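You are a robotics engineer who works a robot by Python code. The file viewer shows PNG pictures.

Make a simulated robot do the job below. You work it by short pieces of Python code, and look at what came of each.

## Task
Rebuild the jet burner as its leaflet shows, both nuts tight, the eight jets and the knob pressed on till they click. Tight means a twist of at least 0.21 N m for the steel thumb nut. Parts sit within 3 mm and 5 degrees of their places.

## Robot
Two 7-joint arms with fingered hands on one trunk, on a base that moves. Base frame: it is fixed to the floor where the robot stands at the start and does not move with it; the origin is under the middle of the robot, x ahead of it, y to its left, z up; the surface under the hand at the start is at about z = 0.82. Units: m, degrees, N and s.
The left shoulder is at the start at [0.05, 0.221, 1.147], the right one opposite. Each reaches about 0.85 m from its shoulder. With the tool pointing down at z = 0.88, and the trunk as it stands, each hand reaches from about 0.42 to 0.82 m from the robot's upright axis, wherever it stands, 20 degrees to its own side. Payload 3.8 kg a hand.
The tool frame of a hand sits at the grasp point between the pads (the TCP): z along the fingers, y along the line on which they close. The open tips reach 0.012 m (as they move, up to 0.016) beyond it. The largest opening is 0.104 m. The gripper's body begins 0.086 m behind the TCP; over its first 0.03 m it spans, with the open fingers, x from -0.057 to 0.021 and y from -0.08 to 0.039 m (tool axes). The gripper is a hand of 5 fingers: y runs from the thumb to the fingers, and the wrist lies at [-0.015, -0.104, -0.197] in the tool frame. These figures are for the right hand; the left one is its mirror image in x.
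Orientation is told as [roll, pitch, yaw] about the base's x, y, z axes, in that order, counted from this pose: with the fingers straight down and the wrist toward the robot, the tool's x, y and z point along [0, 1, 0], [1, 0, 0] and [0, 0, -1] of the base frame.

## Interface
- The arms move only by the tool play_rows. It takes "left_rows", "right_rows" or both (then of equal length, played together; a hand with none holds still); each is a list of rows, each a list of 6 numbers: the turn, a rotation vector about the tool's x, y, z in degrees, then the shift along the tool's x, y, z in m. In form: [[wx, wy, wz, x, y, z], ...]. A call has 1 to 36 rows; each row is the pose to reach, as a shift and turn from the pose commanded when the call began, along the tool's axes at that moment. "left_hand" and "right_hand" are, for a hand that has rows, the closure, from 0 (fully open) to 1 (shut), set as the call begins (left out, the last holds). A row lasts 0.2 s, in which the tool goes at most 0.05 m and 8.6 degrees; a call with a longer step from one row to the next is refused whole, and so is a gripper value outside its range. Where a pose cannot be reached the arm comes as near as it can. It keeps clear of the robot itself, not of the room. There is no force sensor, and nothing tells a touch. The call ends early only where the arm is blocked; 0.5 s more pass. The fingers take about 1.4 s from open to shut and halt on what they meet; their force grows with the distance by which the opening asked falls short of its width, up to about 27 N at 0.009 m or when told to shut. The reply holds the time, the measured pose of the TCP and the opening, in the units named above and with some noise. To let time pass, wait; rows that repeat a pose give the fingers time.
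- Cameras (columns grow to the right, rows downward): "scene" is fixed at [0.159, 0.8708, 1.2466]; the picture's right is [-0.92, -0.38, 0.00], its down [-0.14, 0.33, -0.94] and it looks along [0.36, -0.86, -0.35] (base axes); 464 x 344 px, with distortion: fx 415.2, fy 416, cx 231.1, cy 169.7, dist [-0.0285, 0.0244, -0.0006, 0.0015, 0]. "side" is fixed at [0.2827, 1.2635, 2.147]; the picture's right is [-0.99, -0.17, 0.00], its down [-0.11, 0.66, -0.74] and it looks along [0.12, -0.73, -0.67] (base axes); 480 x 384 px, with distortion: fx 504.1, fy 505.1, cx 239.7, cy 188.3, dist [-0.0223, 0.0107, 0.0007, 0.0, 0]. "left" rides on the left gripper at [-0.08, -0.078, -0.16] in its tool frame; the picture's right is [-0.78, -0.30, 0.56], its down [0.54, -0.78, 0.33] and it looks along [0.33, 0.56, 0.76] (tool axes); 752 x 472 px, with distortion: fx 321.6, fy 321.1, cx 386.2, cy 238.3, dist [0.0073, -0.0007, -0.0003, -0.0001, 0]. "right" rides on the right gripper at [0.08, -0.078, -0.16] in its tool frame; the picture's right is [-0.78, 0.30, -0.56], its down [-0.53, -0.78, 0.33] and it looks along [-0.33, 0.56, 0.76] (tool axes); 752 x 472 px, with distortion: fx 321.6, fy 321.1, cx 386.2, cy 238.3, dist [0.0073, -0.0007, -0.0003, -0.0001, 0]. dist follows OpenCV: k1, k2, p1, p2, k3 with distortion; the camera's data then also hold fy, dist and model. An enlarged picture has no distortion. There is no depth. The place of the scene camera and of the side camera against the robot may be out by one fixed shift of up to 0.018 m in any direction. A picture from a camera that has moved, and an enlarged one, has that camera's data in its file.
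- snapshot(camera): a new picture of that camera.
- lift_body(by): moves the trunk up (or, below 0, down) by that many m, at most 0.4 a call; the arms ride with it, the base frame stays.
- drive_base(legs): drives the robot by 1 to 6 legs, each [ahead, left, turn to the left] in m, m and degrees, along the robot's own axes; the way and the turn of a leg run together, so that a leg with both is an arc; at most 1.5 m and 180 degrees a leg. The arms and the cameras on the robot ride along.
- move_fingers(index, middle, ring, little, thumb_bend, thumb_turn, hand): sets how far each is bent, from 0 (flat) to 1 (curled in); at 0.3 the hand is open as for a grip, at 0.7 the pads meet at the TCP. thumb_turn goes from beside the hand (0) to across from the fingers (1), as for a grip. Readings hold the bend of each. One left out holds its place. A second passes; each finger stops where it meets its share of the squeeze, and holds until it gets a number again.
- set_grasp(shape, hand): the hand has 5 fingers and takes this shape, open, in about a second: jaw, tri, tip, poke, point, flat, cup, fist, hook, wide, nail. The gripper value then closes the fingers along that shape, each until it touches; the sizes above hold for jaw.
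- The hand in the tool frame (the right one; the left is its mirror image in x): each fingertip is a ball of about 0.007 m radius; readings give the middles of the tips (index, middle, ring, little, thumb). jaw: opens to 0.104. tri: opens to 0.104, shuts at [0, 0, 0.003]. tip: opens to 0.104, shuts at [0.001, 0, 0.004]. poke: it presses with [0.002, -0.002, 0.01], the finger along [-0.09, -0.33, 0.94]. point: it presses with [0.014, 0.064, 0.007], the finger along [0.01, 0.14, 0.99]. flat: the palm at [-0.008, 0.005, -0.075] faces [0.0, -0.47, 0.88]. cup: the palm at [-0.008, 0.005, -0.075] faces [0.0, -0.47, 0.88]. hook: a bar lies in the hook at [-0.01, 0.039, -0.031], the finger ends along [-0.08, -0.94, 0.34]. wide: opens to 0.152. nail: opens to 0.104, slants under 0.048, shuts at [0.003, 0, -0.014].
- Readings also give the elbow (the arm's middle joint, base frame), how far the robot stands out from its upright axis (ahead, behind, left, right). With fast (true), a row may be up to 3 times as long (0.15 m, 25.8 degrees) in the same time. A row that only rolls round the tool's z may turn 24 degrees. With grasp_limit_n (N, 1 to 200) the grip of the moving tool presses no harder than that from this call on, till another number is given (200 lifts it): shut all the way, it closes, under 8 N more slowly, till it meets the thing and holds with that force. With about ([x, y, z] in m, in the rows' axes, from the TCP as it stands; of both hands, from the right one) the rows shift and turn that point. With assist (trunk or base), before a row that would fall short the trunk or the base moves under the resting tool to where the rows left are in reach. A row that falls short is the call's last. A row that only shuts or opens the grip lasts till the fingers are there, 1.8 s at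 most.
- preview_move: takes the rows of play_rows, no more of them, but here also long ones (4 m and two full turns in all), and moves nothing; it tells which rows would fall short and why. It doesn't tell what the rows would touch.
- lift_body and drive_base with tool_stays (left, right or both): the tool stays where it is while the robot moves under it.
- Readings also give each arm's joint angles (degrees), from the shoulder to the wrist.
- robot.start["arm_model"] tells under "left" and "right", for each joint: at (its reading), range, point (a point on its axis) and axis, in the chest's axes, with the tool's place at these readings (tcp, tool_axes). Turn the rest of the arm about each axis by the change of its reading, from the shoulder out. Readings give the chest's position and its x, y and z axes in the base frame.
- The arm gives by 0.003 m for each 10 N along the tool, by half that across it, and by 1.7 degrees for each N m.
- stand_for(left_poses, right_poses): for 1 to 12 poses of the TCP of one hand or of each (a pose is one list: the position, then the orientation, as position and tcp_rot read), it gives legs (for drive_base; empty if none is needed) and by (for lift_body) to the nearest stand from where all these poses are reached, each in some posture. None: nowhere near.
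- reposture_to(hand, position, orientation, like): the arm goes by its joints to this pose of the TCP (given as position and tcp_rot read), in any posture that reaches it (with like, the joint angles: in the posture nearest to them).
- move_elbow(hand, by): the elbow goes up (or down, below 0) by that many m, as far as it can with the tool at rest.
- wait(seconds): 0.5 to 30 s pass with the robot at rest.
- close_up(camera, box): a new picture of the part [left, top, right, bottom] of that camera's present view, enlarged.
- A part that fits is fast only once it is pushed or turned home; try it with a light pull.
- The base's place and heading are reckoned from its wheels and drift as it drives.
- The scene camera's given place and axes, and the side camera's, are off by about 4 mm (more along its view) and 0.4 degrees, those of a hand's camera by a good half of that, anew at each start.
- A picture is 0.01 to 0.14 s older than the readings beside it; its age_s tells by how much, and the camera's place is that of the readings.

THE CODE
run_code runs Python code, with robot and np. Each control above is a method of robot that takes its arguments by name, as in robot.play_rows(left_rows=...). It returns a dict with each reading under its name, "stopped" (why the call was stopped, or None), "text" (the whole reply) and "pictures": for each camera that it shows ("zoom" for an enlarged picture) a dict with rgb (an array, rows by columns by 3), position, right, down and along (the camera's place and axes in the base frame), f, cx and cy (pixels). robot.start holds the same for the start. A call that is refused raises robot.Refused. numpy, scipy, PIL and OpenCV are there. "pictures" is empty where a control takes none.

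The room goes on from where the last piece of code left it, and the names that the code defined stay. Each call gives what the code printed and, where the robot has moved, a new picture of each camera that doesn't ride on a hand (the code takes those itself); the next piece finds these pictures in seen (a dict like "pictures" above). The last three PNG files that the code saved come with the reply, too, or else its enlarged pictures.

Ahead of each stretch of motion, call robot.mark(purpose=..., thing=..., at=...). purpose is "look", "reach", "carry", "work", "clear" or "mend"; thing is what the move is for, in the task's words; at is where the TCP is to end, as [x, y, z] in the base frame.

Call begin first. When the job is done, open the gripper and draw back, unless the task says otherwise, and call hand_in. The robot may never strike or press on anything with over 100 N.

Request:
begin()

```text
The code runs in /workdir/runs/start0.
time: 0.0
left_position: [0.6082, -0.0857, 1.0186]
left_tcp_rot: [0.1, 0.0, 0.0]
left_width: 0.1036
left_shape: jaw
left_bend: [0.3, 0.3, 0.3, 0.3, 0.3, 0.97]
left_fingertips: [[-0.0062, 0.0581, 0.0024], [0.0115, 0.059, 0.004], [0.0282, 0.0601, -0.0002], [0.0422, 0.0571, -0.0191], [0.0004, -0.0591, 0.0024]]
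left_joint angles: [97.3, 3.5, -76.6, 69.6, 51.2, -85.7, 63.2]
left_elbow: [0.3442, 0.2089, 1.1504]
right_position: [0.324, -0.377, 1.1482]
right_tcp_rot: [-0.1, 0.0, 0.0]
right_width: 0.1037
right_shape: jaw
right_bend: [0.3, 0.3, 0.3, 0.3, 0.3, 0.97]
right_fingertips: [[0.0067, 0.0588, 0.0028], [-0.0115, 0.0589, 0.0038], [-0.0281, 0.0591, 0.0002], [-0.0426, 0.0567, -0.0191], [0.0001, -0.0585, 0.0022]]
right_joint angles: [85.5, 116.5, -38.6, 131.2, 108.2, -80.7, 22.6]
right_elbow: [-0.0538, -0.491, 1.1941]
trunk travel left (down, up): [-0.225, 0.231]
robot x, y, heading: [0.0, -0.0013, -0.0]
stands out: [0.685, 0.316, 0.307, 0.565]
chest position: [0.0115, -0.0005, 1.152]
chest axes: [[0.99, 0.0, -0.141], [0.0, 1.0, 0.0001], [0.141, -0.0001, 0.99]]
at 0 s; pictures: scene, side
```

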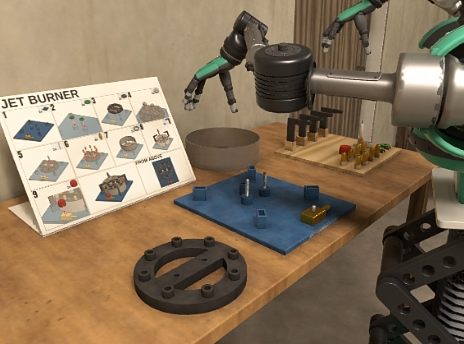

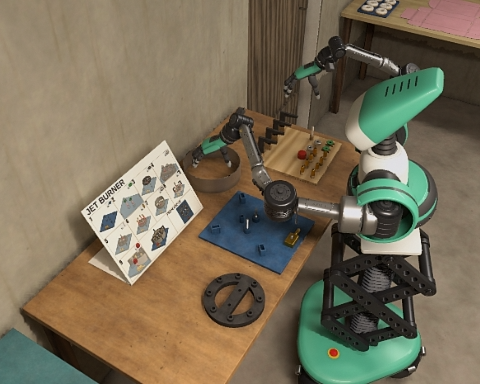

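```python
from PIL import Image
import cv2, os, json
print(robot.start.keys())
print(robot.start['arm_model'])
def save(p,name,scale=1):
    im=Image.fromarray(p['rgb'])
    if scale!=1: im=im.resize((int(im.width*scale),int(im.height*scale)),Image.LANCZOS)
    im.save(name)
z=robot.close_up(camera='scene',box=[0,70,200,240])
print(z['text'])
print({k:(v if k!='rgb' else v.shape) for k,v in z['pictures']['zoom'].items()})
save(z['pictures']['zoom'],'leaf.png')
l=robot.snapshot(camera='left'); r=robot.snapshot(camera='right')
save(l['pictures']['left'],'l.png'); save(r['pictures']['right'],'r.png')
print({k:(v if k!='rgb' else v.shape) for k,v in l['pictures']['left'].items()})
```

```text
dict_keys(['stopped', 'text', 'time', 'left_position', 'left_tcp_rot', 'left_width', 'left_shape', 'left_bend', 'left_fingertips', 'left_joint angles', 'left_elbow', 'right_position', 'right_tcp_rot', 'right_width', 'right_shape', 'right_bend', 'right_fingertips', 'right_joint angles', 'right_elbow', 'trunk travel left (down, up)', 'robot x, y, heading', 'stands out', 'chest position', 'chest axes', 'pictures', 'arm_model'])
{'left': {'at': [97.29, 3.46, -76.64, 69.58, 51.23, -85.66, 63.15], 'range': [[-66.0, 170.0], [-23.0, 147.0], [-147.0, 147.0], [2.0, 144.0], [-164.0, 164.0], [-115.0, 115.0], [-172.0, 172.0]], 'point': [[0.0397, 0.1522, 0.0002], [0.0397, 0.2212, 0.0002], [0.1265, 0.2265, 0.0113], [0.3297, 0.2102, 0.0443], [0.3959, 0.1285, 0.0733], [0.479, -0.0697, 0.1326], [0.518, -0.0697, 0.0938]], 'axis': [[0.0, -1.0, 0.0001], [-0.1271, 0.0001, 0.9919], [-0.9901, -0.0604, -0.1269], [0.1375, -0.2307, -0.9632], [-0.3725, 0.8891, -0.2661], [-0.6295, -0.4527, -0.6315], [-0.7082, -0.0002, 0.706]], 'slides': [False, False, False, False, False, False, False], 'tcp': [0.6102, -0.0847, -0.048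], 'tool_axes': [[-0.0011, 1.0, -0.0008], [0.9901, 0.0012, 0.1407], [0.1407, -0.0006, -0.9901]]}, 'right': {'at': [85.5, 116.46, -38.62, 131.16, 108.21, -80.68, 22.58], 'range': [[-66.0, 170.0], [-23.0, 147.0], [-147.0, 147.0], [2.0, 144.0], [-164.0, 164.0], [-115.0, 115.0], [-172.0, 172.0]], 'point': [[0.0397, -0.1519, 0.0002], [0.0397, -0.221, 0.0003], [0.0008, -0.2994, 0.0033], [-0.0717, -0.4906, 0.0322], [0.0099, -0.4761, 0.103], [0.1789, -0.3914, 0.2213], [0.2179, -0.3914, 0.1825]], 'axis': [[0.0, -1.0, 0.0001], [-0.0783, -0.0001, -0.9969], [-0.4443, -0.8952, 0.035], [-0.6485, 0.3483, 0.6769], [0.7578, 0.3799, 0.5305], [0.2714, -0.9229, 0.2731], [0.7083, -0.0006, -0.7059]], 'slides': [False, False, False, False, False, False, False], 'tcp': [0.3101, -0.3765, 0.0407], 'tool_axes': [[-0.0003, 1.0, -0.0012], [0.99, 0.0005, 0.1408], [0.1408, -0.0011, -0.99]]}}
2.03 times; it has an f, cx and cy of its own
{'position': array([0.159 , 0.8708, 1.2466]), 'right': array([-0.9232, -0.3843,  0.    ]), 'down': array([-0.1355,  0.3254, -0.9358]), 'along': array([ 0.3596, -0.8639, -0.3525]), 'f': 844.1, 'cx': 481.8, 'cy': 203.9, 'age_s': 0.016, 'rgb': (348, 464, 3)}
{'position': array([ 0.5302, -0.1664,  1.1776]), 'right': array([-0.2953, -0.7761, -0.5572]), 'down': array([-0.7777,  0.534 , -0.3316]), 'along': array([ 0.5549,  0.3355, -0.7613]), 'f': 321.6, 'cx': 386.2, 'cy': 238.3, 'fy': 321.1, 'dist': array([ 0.0073, -0.0007, -0.0003, -0.0001,  0.    ]), 'model': 'radial', 'age_s': 0.035, 'rgb': (472, 752, 3)}
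at 0 s; pictures: leaf.png, l.png, r.png
```

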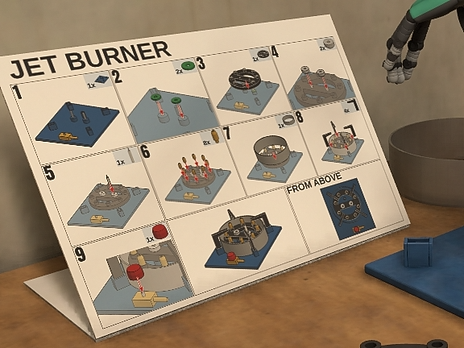

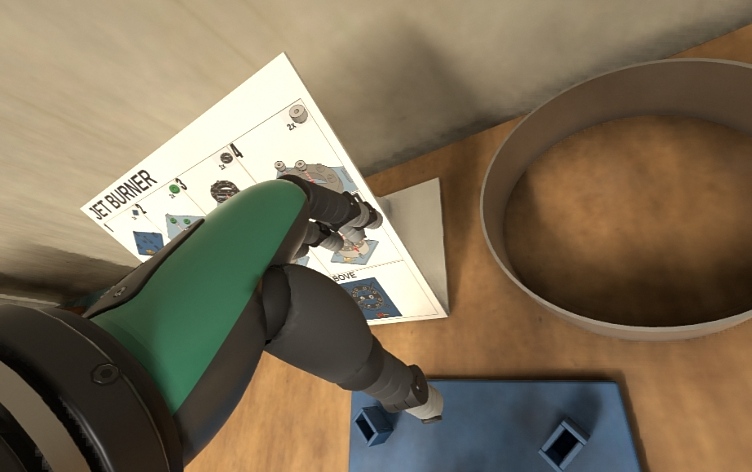

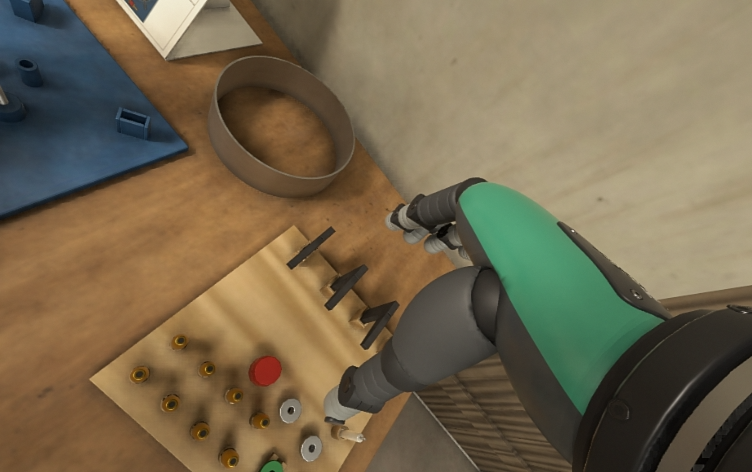

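```python
def zoom(cam,box,name=None,scale=2):
    z=robot.close_up(camera=cam,box=box)
    p=z['pictures']['zoom']
    if name: save(p,name,scale)
    return p
zoom('scene',[0,95,80,155],'a.png')
zoom('scene',[50,88,130,148],'b.png')
zoom('scene',[95,82,175,142],'c.png')
```

```text
at 0 s; pictures: a.png, b.png, c.png
```

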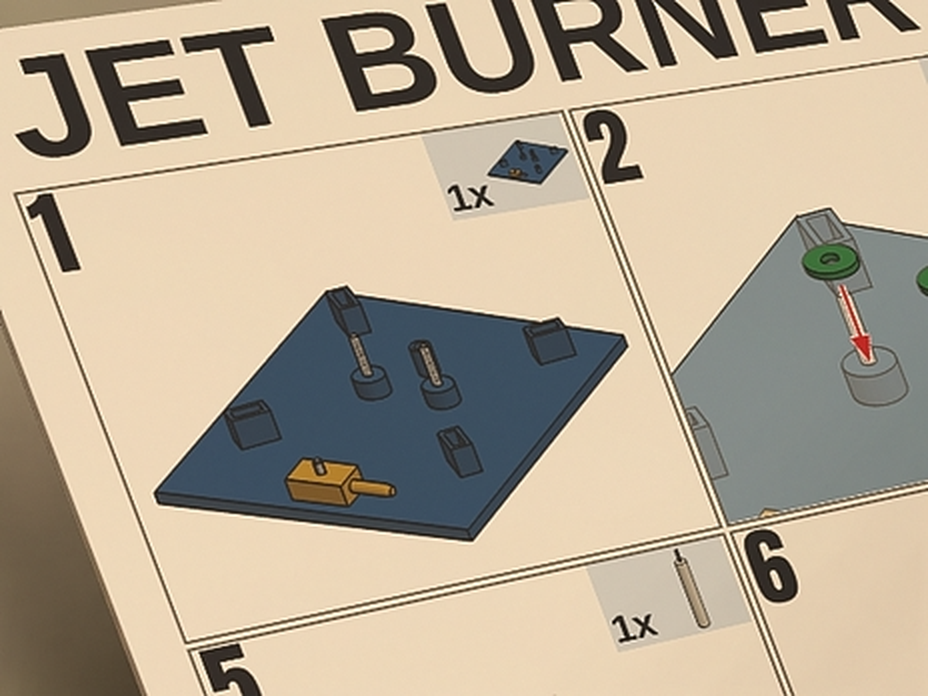

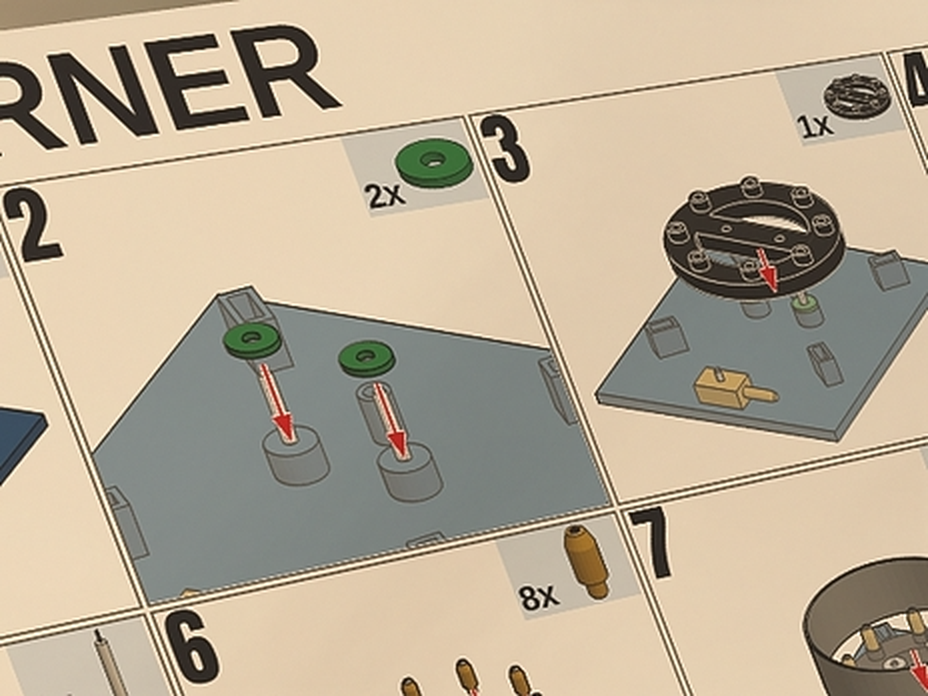

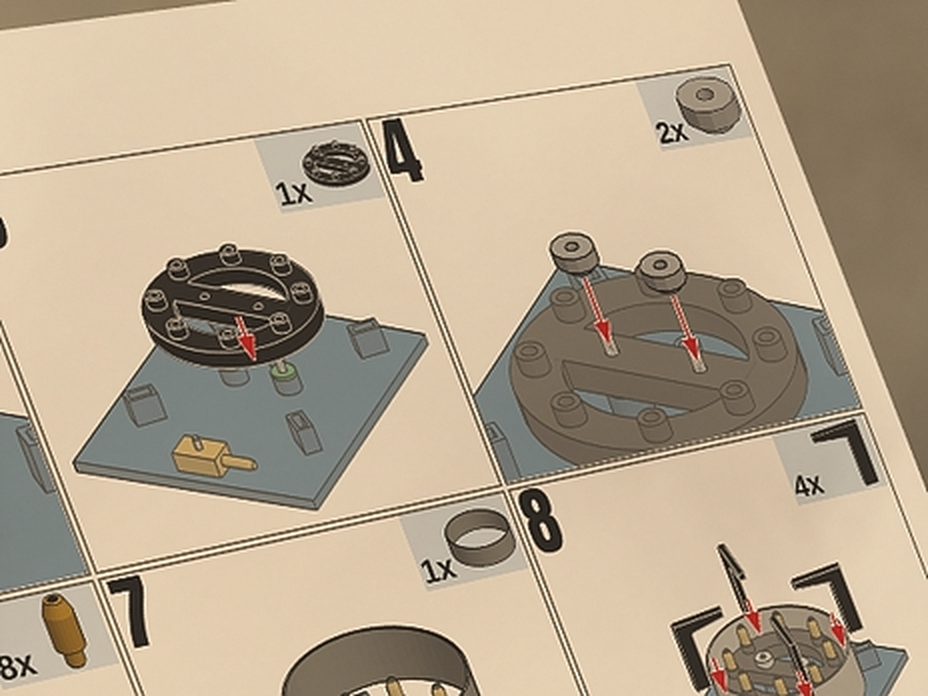

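```python
zoom('scene',[10,135,90,195],'a.png')
zoom('scene',[60,120,140,180],'b.png')
zoom('scene',[110,112,190,172],'c.png')
```

```text
at 0 s; pictures: a.png, b.png, c.png
```

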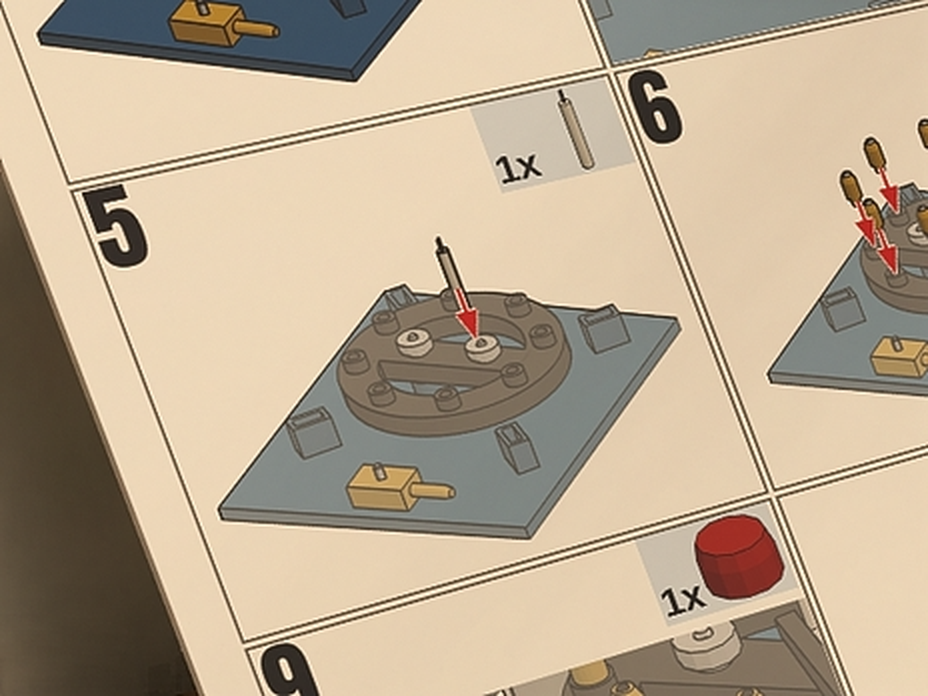

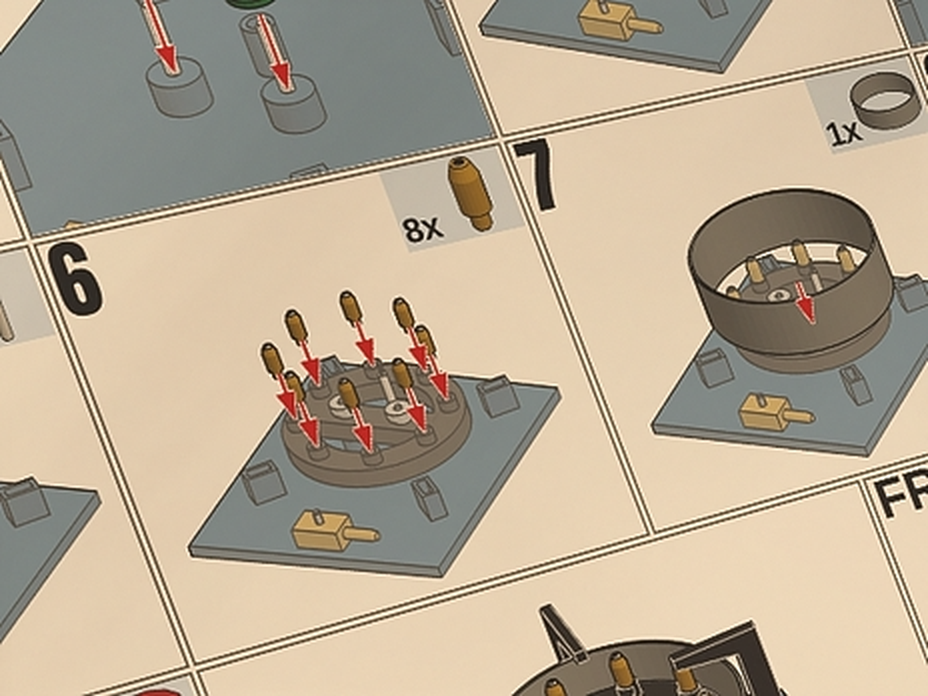

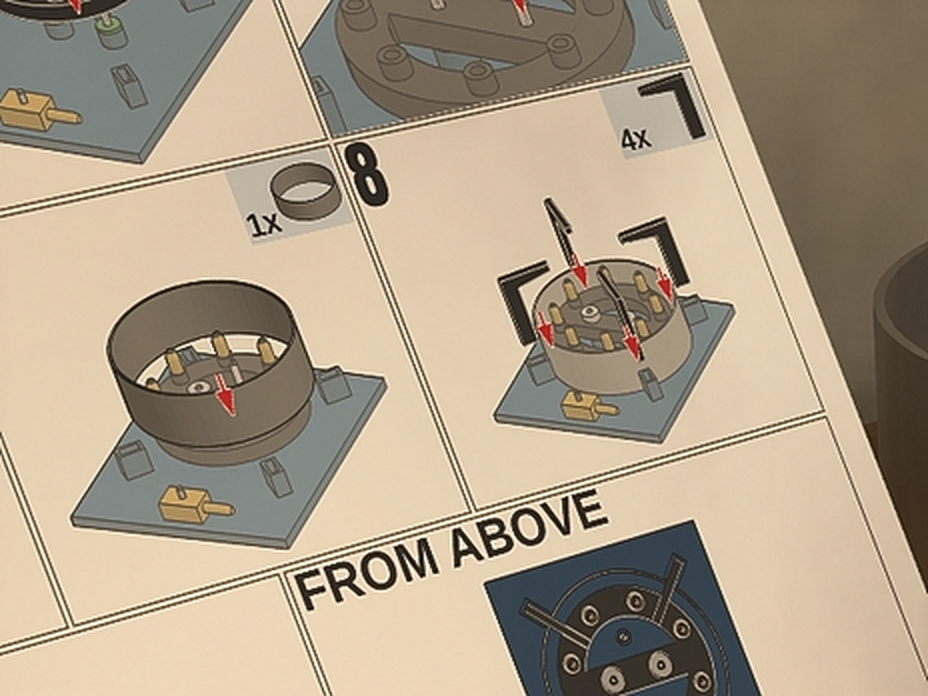

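```python
zoom('scene',[20,175,100,235],'a.png')
zoom('scene',[70,160,150,220],'b.png')
zoom('scene',[115,145,195,205],'c.png')
```

```text
at 0 s; pictures: a.png, b.png, c.png
```

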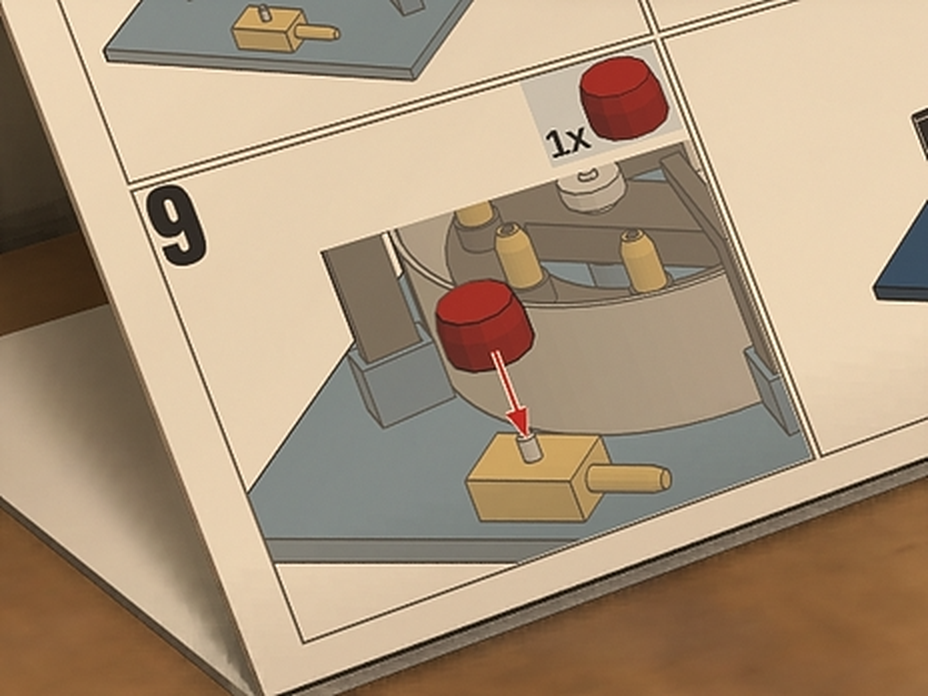

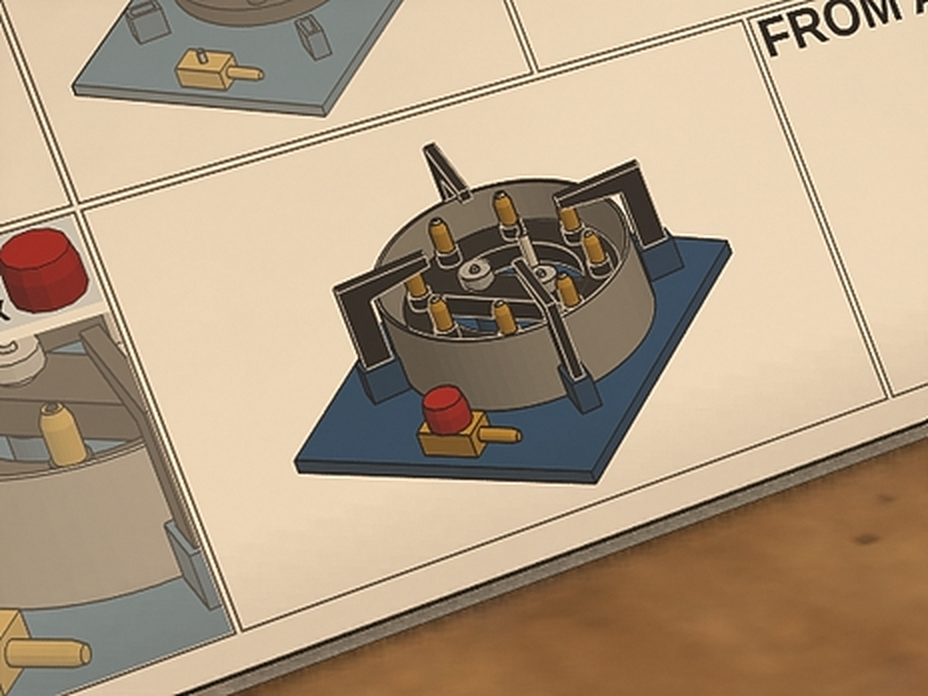

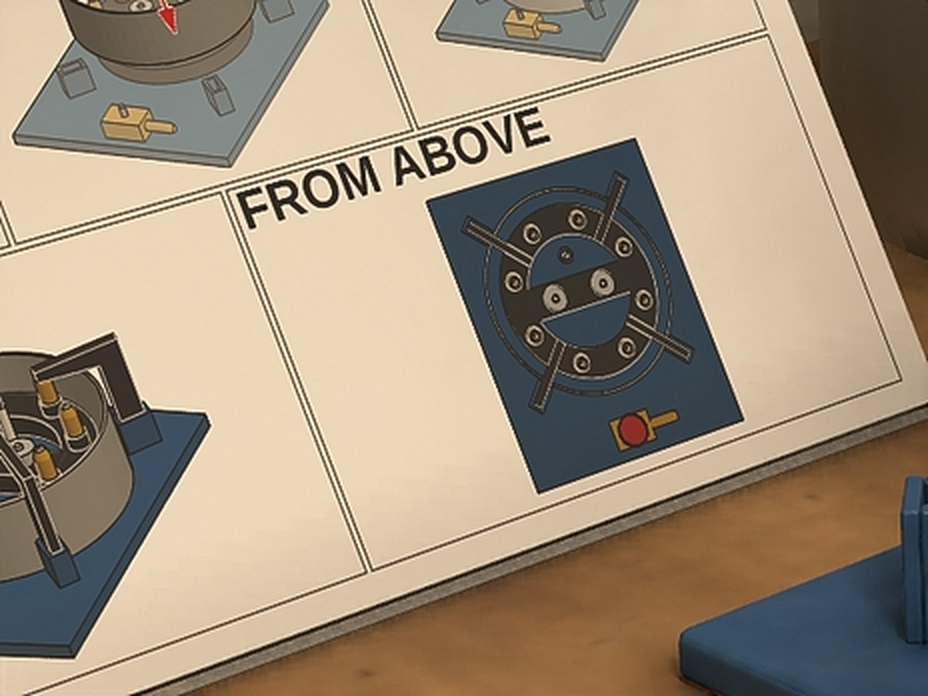

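```python
zoom('scene',[270,95,410,185],'a.png')
zoom('scene',[165,155,365,265],'b.png')
zoom('scene',[125,225,255,325],'c.png')
```

```text
at 0 s; pictures: a.png, b.png, c.png
```

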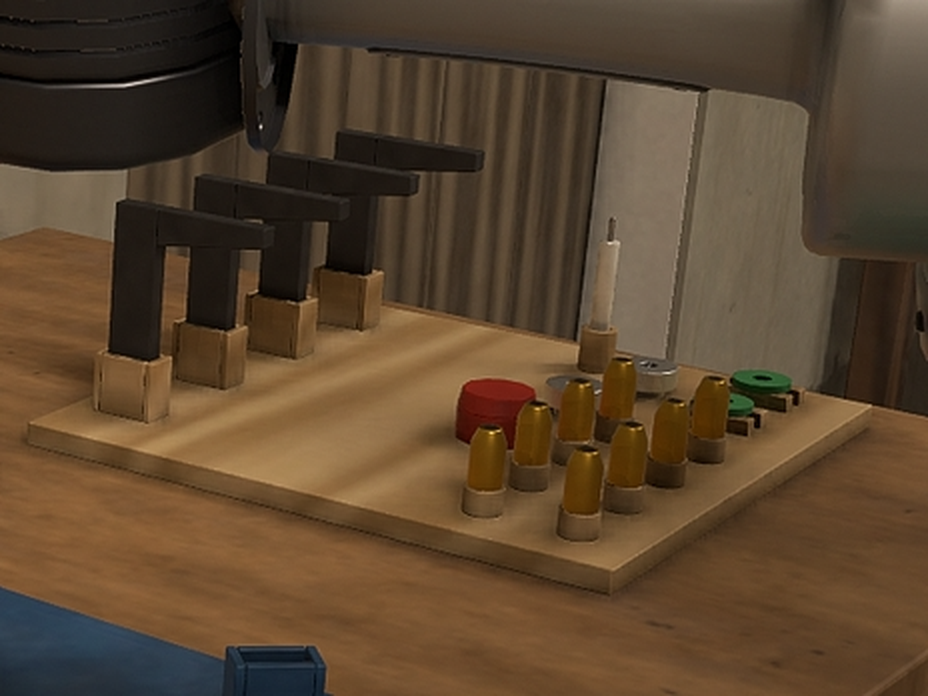

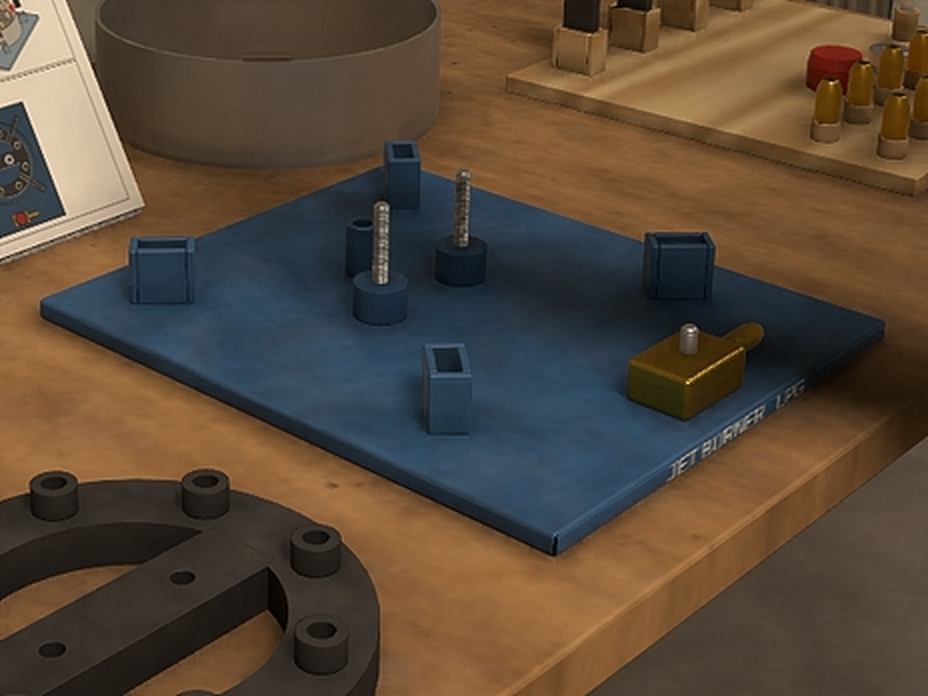

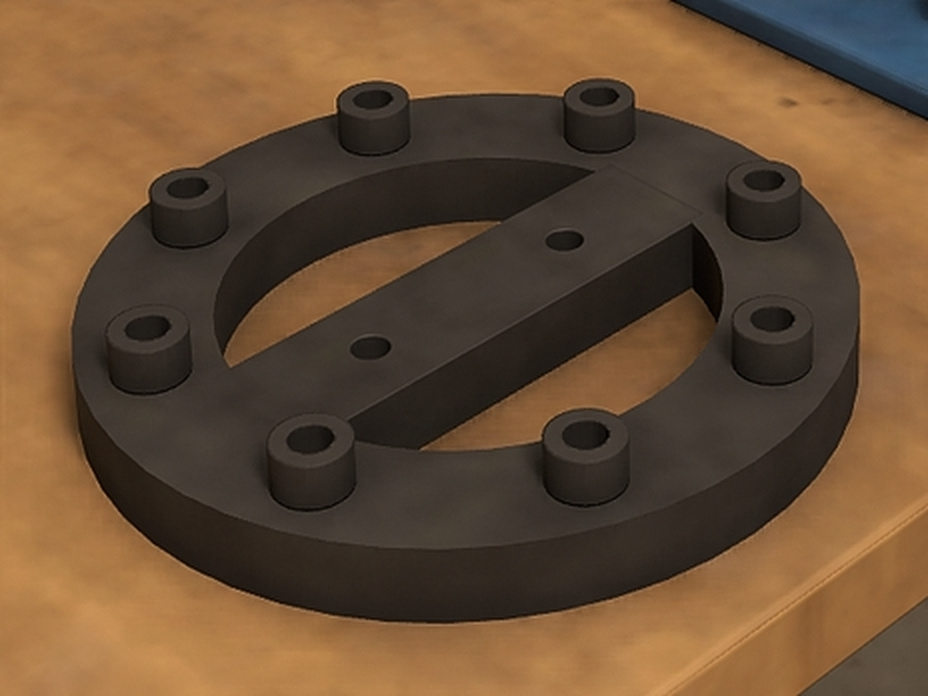

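```python
zoom('side',[255,105,350,190],'a.png')
zoom('side',[195,185,320,280],'b.png')
zoom('side',[190,260,280,335],'c.png')
```

```text
at 0 s; pictures: a.png, b.png, c.png
```

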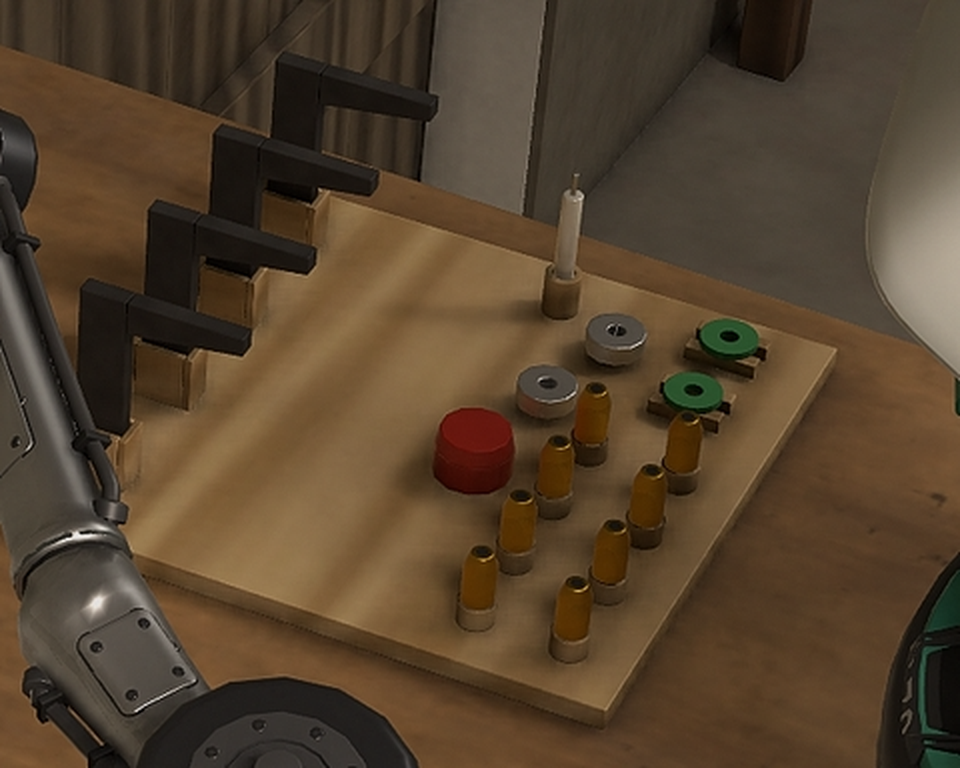

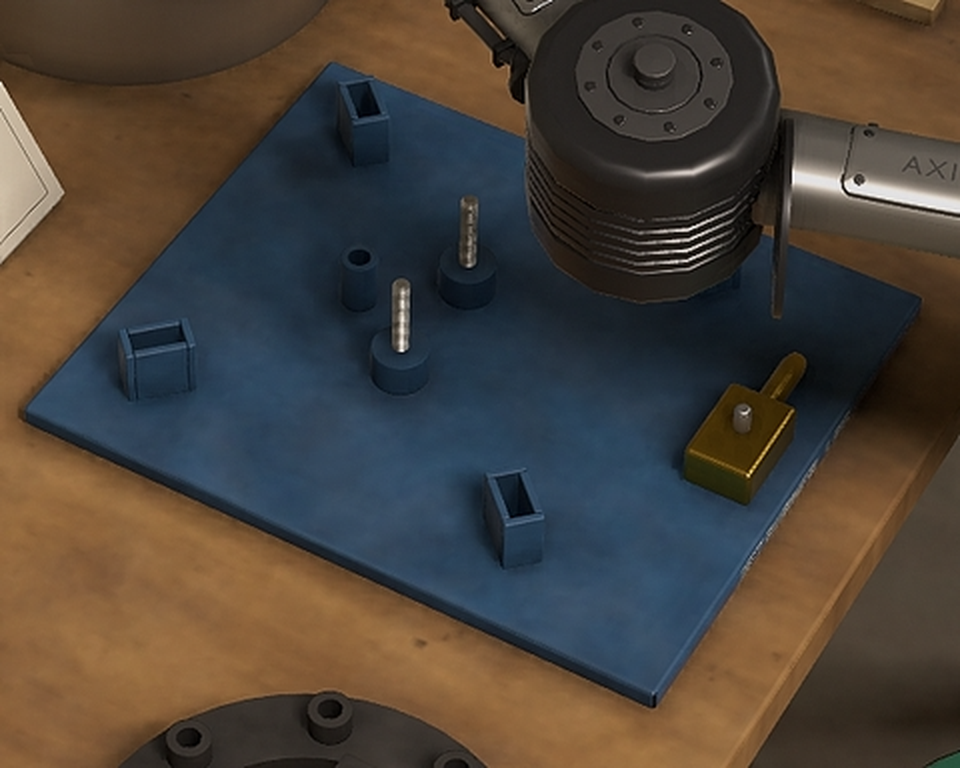

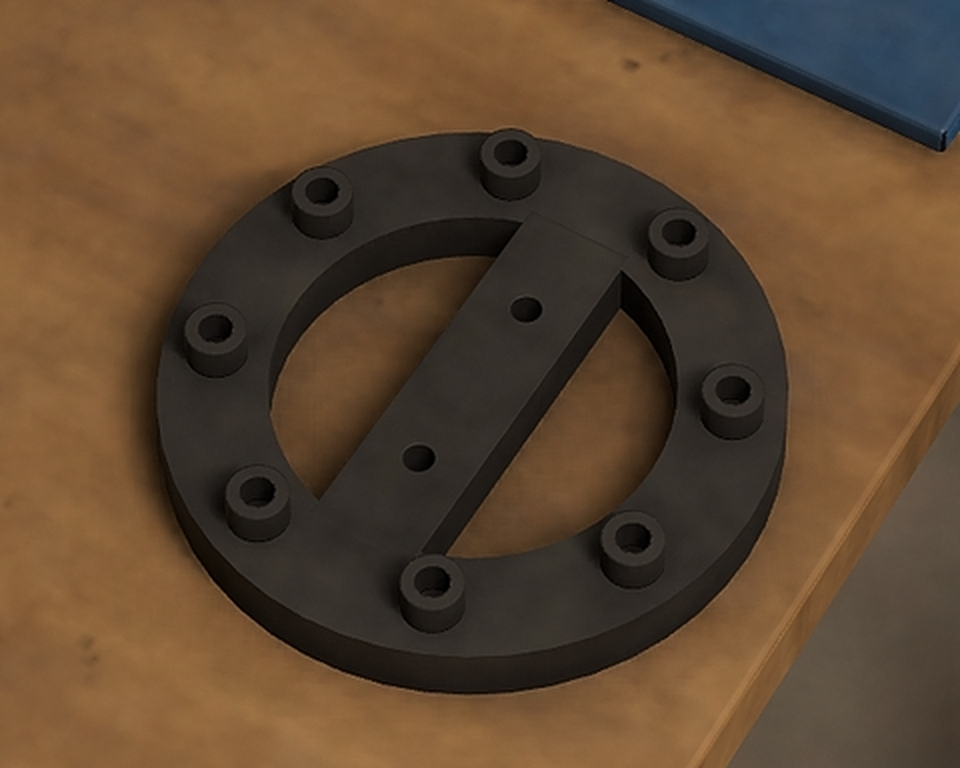

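```python
from scipy.spatial.transform import Rotation as Rot
from scipy.optimize import least_squares
from PIL import ImageDraw
np.set_printoptions(precision=4,suppress=True,linewidth=160)
def Rc(p):
    M=np.array([p['right'],p['down'],p['along']],float)
    u,s,vt=np.linalg.svd(M); return u@vt
def ray(p,u,v,scale=1):
    u=(u+0.5)/scale-0.5; v=(v+0.5)/scale-0.5
    fx=p['f']; fy=p.get('fy',fx)
    if 'dist' in p and p['dist'] is not None:
        K=np.array([[fx,0,p['cx']],[0,fy,p['cy']],[0,0,1]])
        x,y=cv2.undistortPoints(np.array([[[u,v]]],float),K,np.array(p['dist'],float))[0,0]
    else:
        x=(u-p['cx'])/fx; y=(v-p['cy'])/fy
    d=Rc(p).T@np.array([x,y,1.0]); return np.array(p['position'],float),d/np.linalg.norm(d)
def proj(p,X,scale=1):
    X=np.atleast_2d(np.array(X,float))
    c=(X-p['position'])@Rc(p).T
    x=c[:,0]/c[:,2]; y=c[:,1]/c[:,2]
    fx=p['f']; fy=p.get('fy',fx)
    if 'dist' in p and p['dist'] is not None:
        k1,k2,p1,p2,k3=p['dist']; r2=x*x+y*y; k=1+k1*r2+k2*r2*r2+k3*r2**3
        x,y=x*k+2*p1*x*y+p2*(r2+2*x*x), y*k+p1*(r2+2*y*y)+2*p2*x*y
    uv=np.stack([fx*x+p['cx'],fy*y+p['cy']],1)
    return (uv+0.5)*scale-0.5
def onz(r,z):
    o,d=r; return o+d*(z-o[2])/d[2]
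def tri(rays):
    A=np.zeros((3,3)); b=np.zeros(3)
    for o,d in rays:
        P=np.eye(3)-np.outer(d,d); A+=P; b+=P@o
    X=np.linalg.solve(A,b)
    return X,[float(np.linalg.norm(np.cross(X-o,d))) for o,d in rays]
Z={}
Z['sc_tray']=zoom('scene',[270,95,410,185]); Z['sc_base']=zoom('scene',[165,155,365,265]); Z['sc_ring']=zoom('scene',[125,225,255,325])
Z['sd_tray']=zoom('side',[255,105,350,190]); Z['sd_base']=zoom('side',[195,185,320,280]); Z['sd_ring']=zoom('side',[190,260,280,335])
L0=l['pictures']['left']; R0=r['pictures']['right']
def t2(name,a,pa,b,pb):
    X,e=tri([ray(Z[a],*pa,2),ray(Z[b],*pb,2)]); print(name,X,np.round(e,4)); return X
t2('studA top','sc_base',(381,204),'sd_base',(401,283))
t2('studB top','sc_base',(463,172),'sd_base',(469,200))
t2('ign sock','sc_base',(362,223),'sd_base',(359,257))
t2('spindle','sc_base',(689,327),'sd_base',(742,408))
t2('corner near L','sc_base',(556,536),'sd_base',(654,693))
t2('corner far L','sc_base',(42,301),'sd_base',(24,408))
t2('corner near R','sc_base',(885,322),'sd_base',(921,298))
t2('sock nearL','sc_base',(447,359),'sd_base',(514,494))
t2('sock farL','sc_base',(162,243),'sd_base',(157,336))
t2('sock farR','sc_base',(402,148),'sd_base',(363,99))
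t2('ring hole1','sc_ring',(564,239),'sd_ring',(526,309))
t2('ring hole2','sc_ring',(370,347),'sd_ring',(418,458))
t2('ring s1','sc_ring',(599,96),'sd_ring',(511,152))
t2('ring s2','sc_ring',(311,438),'sd_ring',(432,580))
t2('tray corner','sc_tray',(611,571),'sd_tray',(605,711))
t2('tray corner2','sc_tray',(872,405),'sd_tray',(836,349))
t2('ign tip','sc_tray',(612,218),'sd_tray',(576,175))
t2('washer far','sc_tray',(762,377),'sd_tray',(729,336))
t2('nut far','sc_tray',(650,364),'sd_tray',(616,330))
t2('knob','sc_tray',(498,388),'sd_tray',(476,429))
t2('jet','sc_tray',(586,449),'sd_tray',(576,582))
```

```text
studA top [0.4625 0.0434 0.8929] [0.0015 0.0015]
studB top [ 0.4398 -0.0163  0.892 ] [0.0013 0.0013]
ign sock [ 0.489  -0.0004  0.8619] [0.0015 0.0015]
spindle [0.3028 0.0689 0.8661] [0.0008 0.0008]
corner near L [0.3255 0.2059 0.8285] [0.0006 0.0006]
corner far L [0.6297 0.0922 0.8315] [0.0013 0.0013]
corner near R [ 0.2262 -0.0486  0.831 ] [0.0011 0.0011]
sock nearL [0.3975 0.1326 0.8612] [0.0011 0.0011]
sock farL [0.5716 0.0677 0.864 ] [0.0017 0.0017]
sock farR [ 0.5041 -0.1033  0.8666] [0.0016 0.0016]
ring hole1 [0.4452 0.3056 0.8393] [0.001 0.001]
ring hole2 [0.4682 0.3648 0.8387] [0.0011 0.0011]
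ring s1 [0.4585 0.2558 0.8515] [0.0012 0.0012]
ring s2 [0.4549 0.4136 0.8497] [0.0011 0.0011]
tray corner [ 0.233  -0.2543  0.8329] [0.0018 0.0018]
tray corner2 [ 0.1386 -0.5339  0.8345] [0.0022 0.0022]
ign tip [ 0.2711 -0.5405  0.9149] [0.0026 0.0026]
washer far [ 0.1905 -0.518   0.8474] [0.0023 0.0023]
nut far [ 0.2434 -0.5101  0.8501] [0.0019 0.0019]
knob [ 0.3035 -0.4101  0.8594] [0.0023 0.0023]
jet [ 0.2516 -0.2921  0.8725] [0.0018 0.0018]
at 0 s; pictures: 023_zoom.png, 024_zoom.png, 025_zoom.png
```

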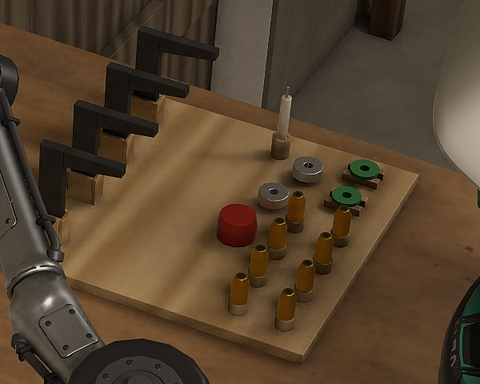

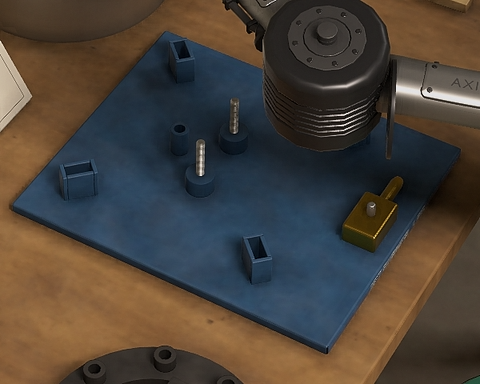

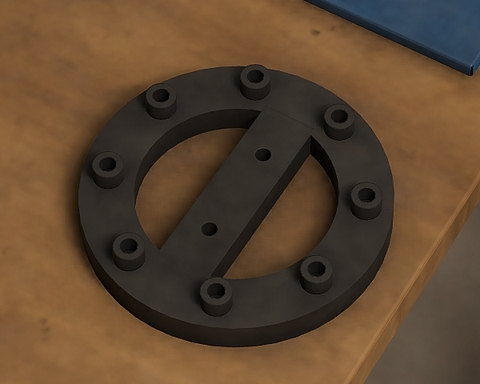

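```python
Z['r_jets']=zoom('right',[110,315,310,472],'a.png',1.3)
Z['r_nuts']=zoom('right',[230,340,390,472],'b.png',1.3)
Z['r_base']=zoom('right',[0,0,220,200],'c.png',1.3)
print(Z['r_jets']['rgb'].shape,Z['r_jets']['f'])
```

```text
(472, 752, 3) 967.5
at 0 s; pictures: a.png, b.png, c.png
```

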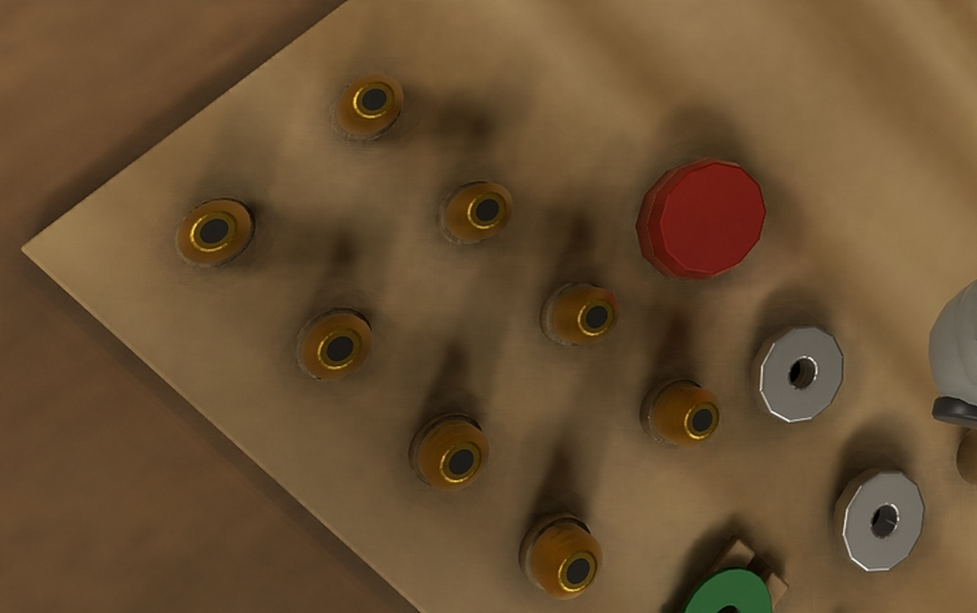

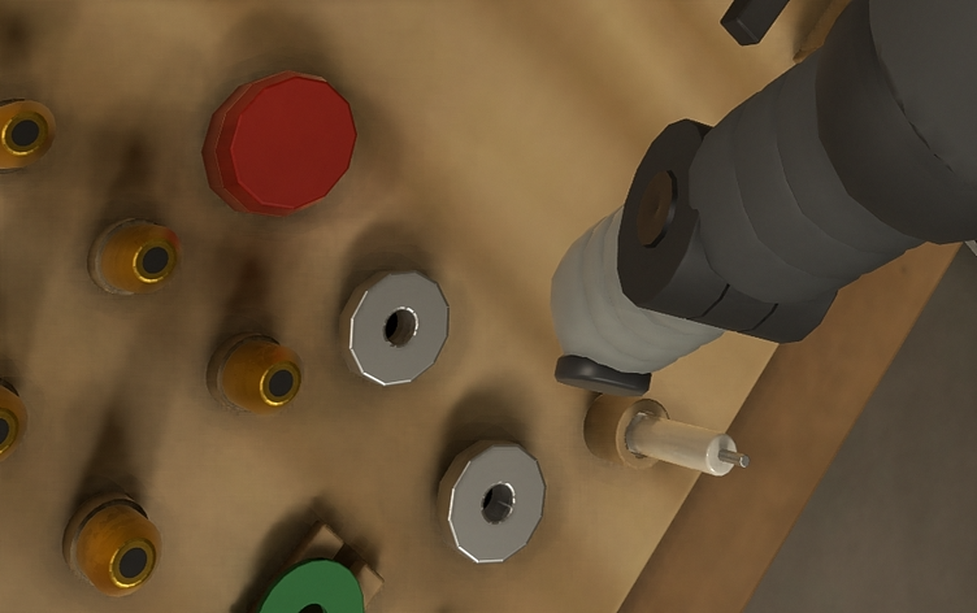

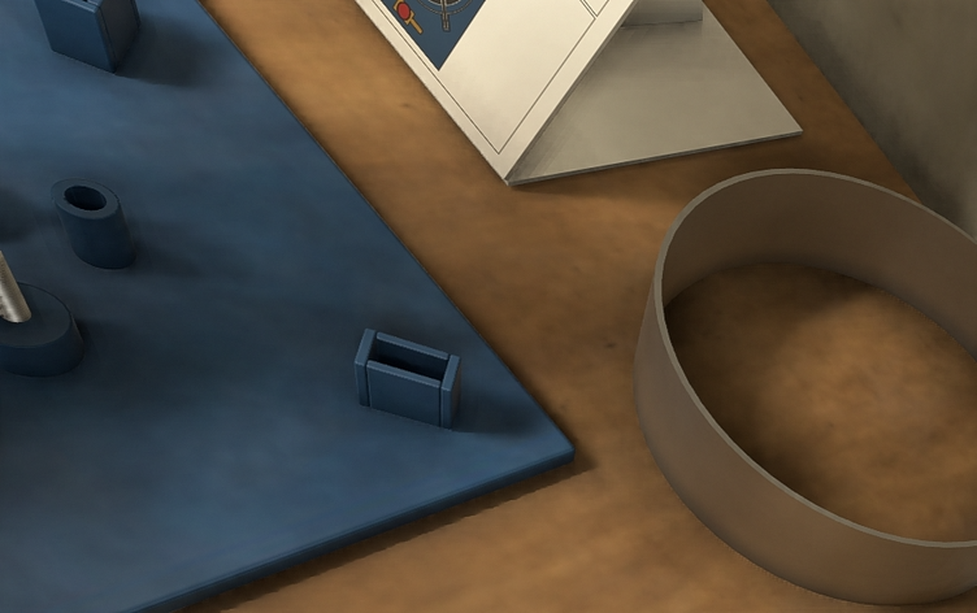

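```python
Z['r_sup']=zoom('right',[260,210,430,370],'a.png',1.3)
Z['l_base']=zoom('left',[330,340,660,472],'b.png',1.3)
Z['r_shield']=zoom('right',[170,40,390,210],'c.png',1.3)
```

```text
at 0 s; pictures: a.png, b.png, c.png
```

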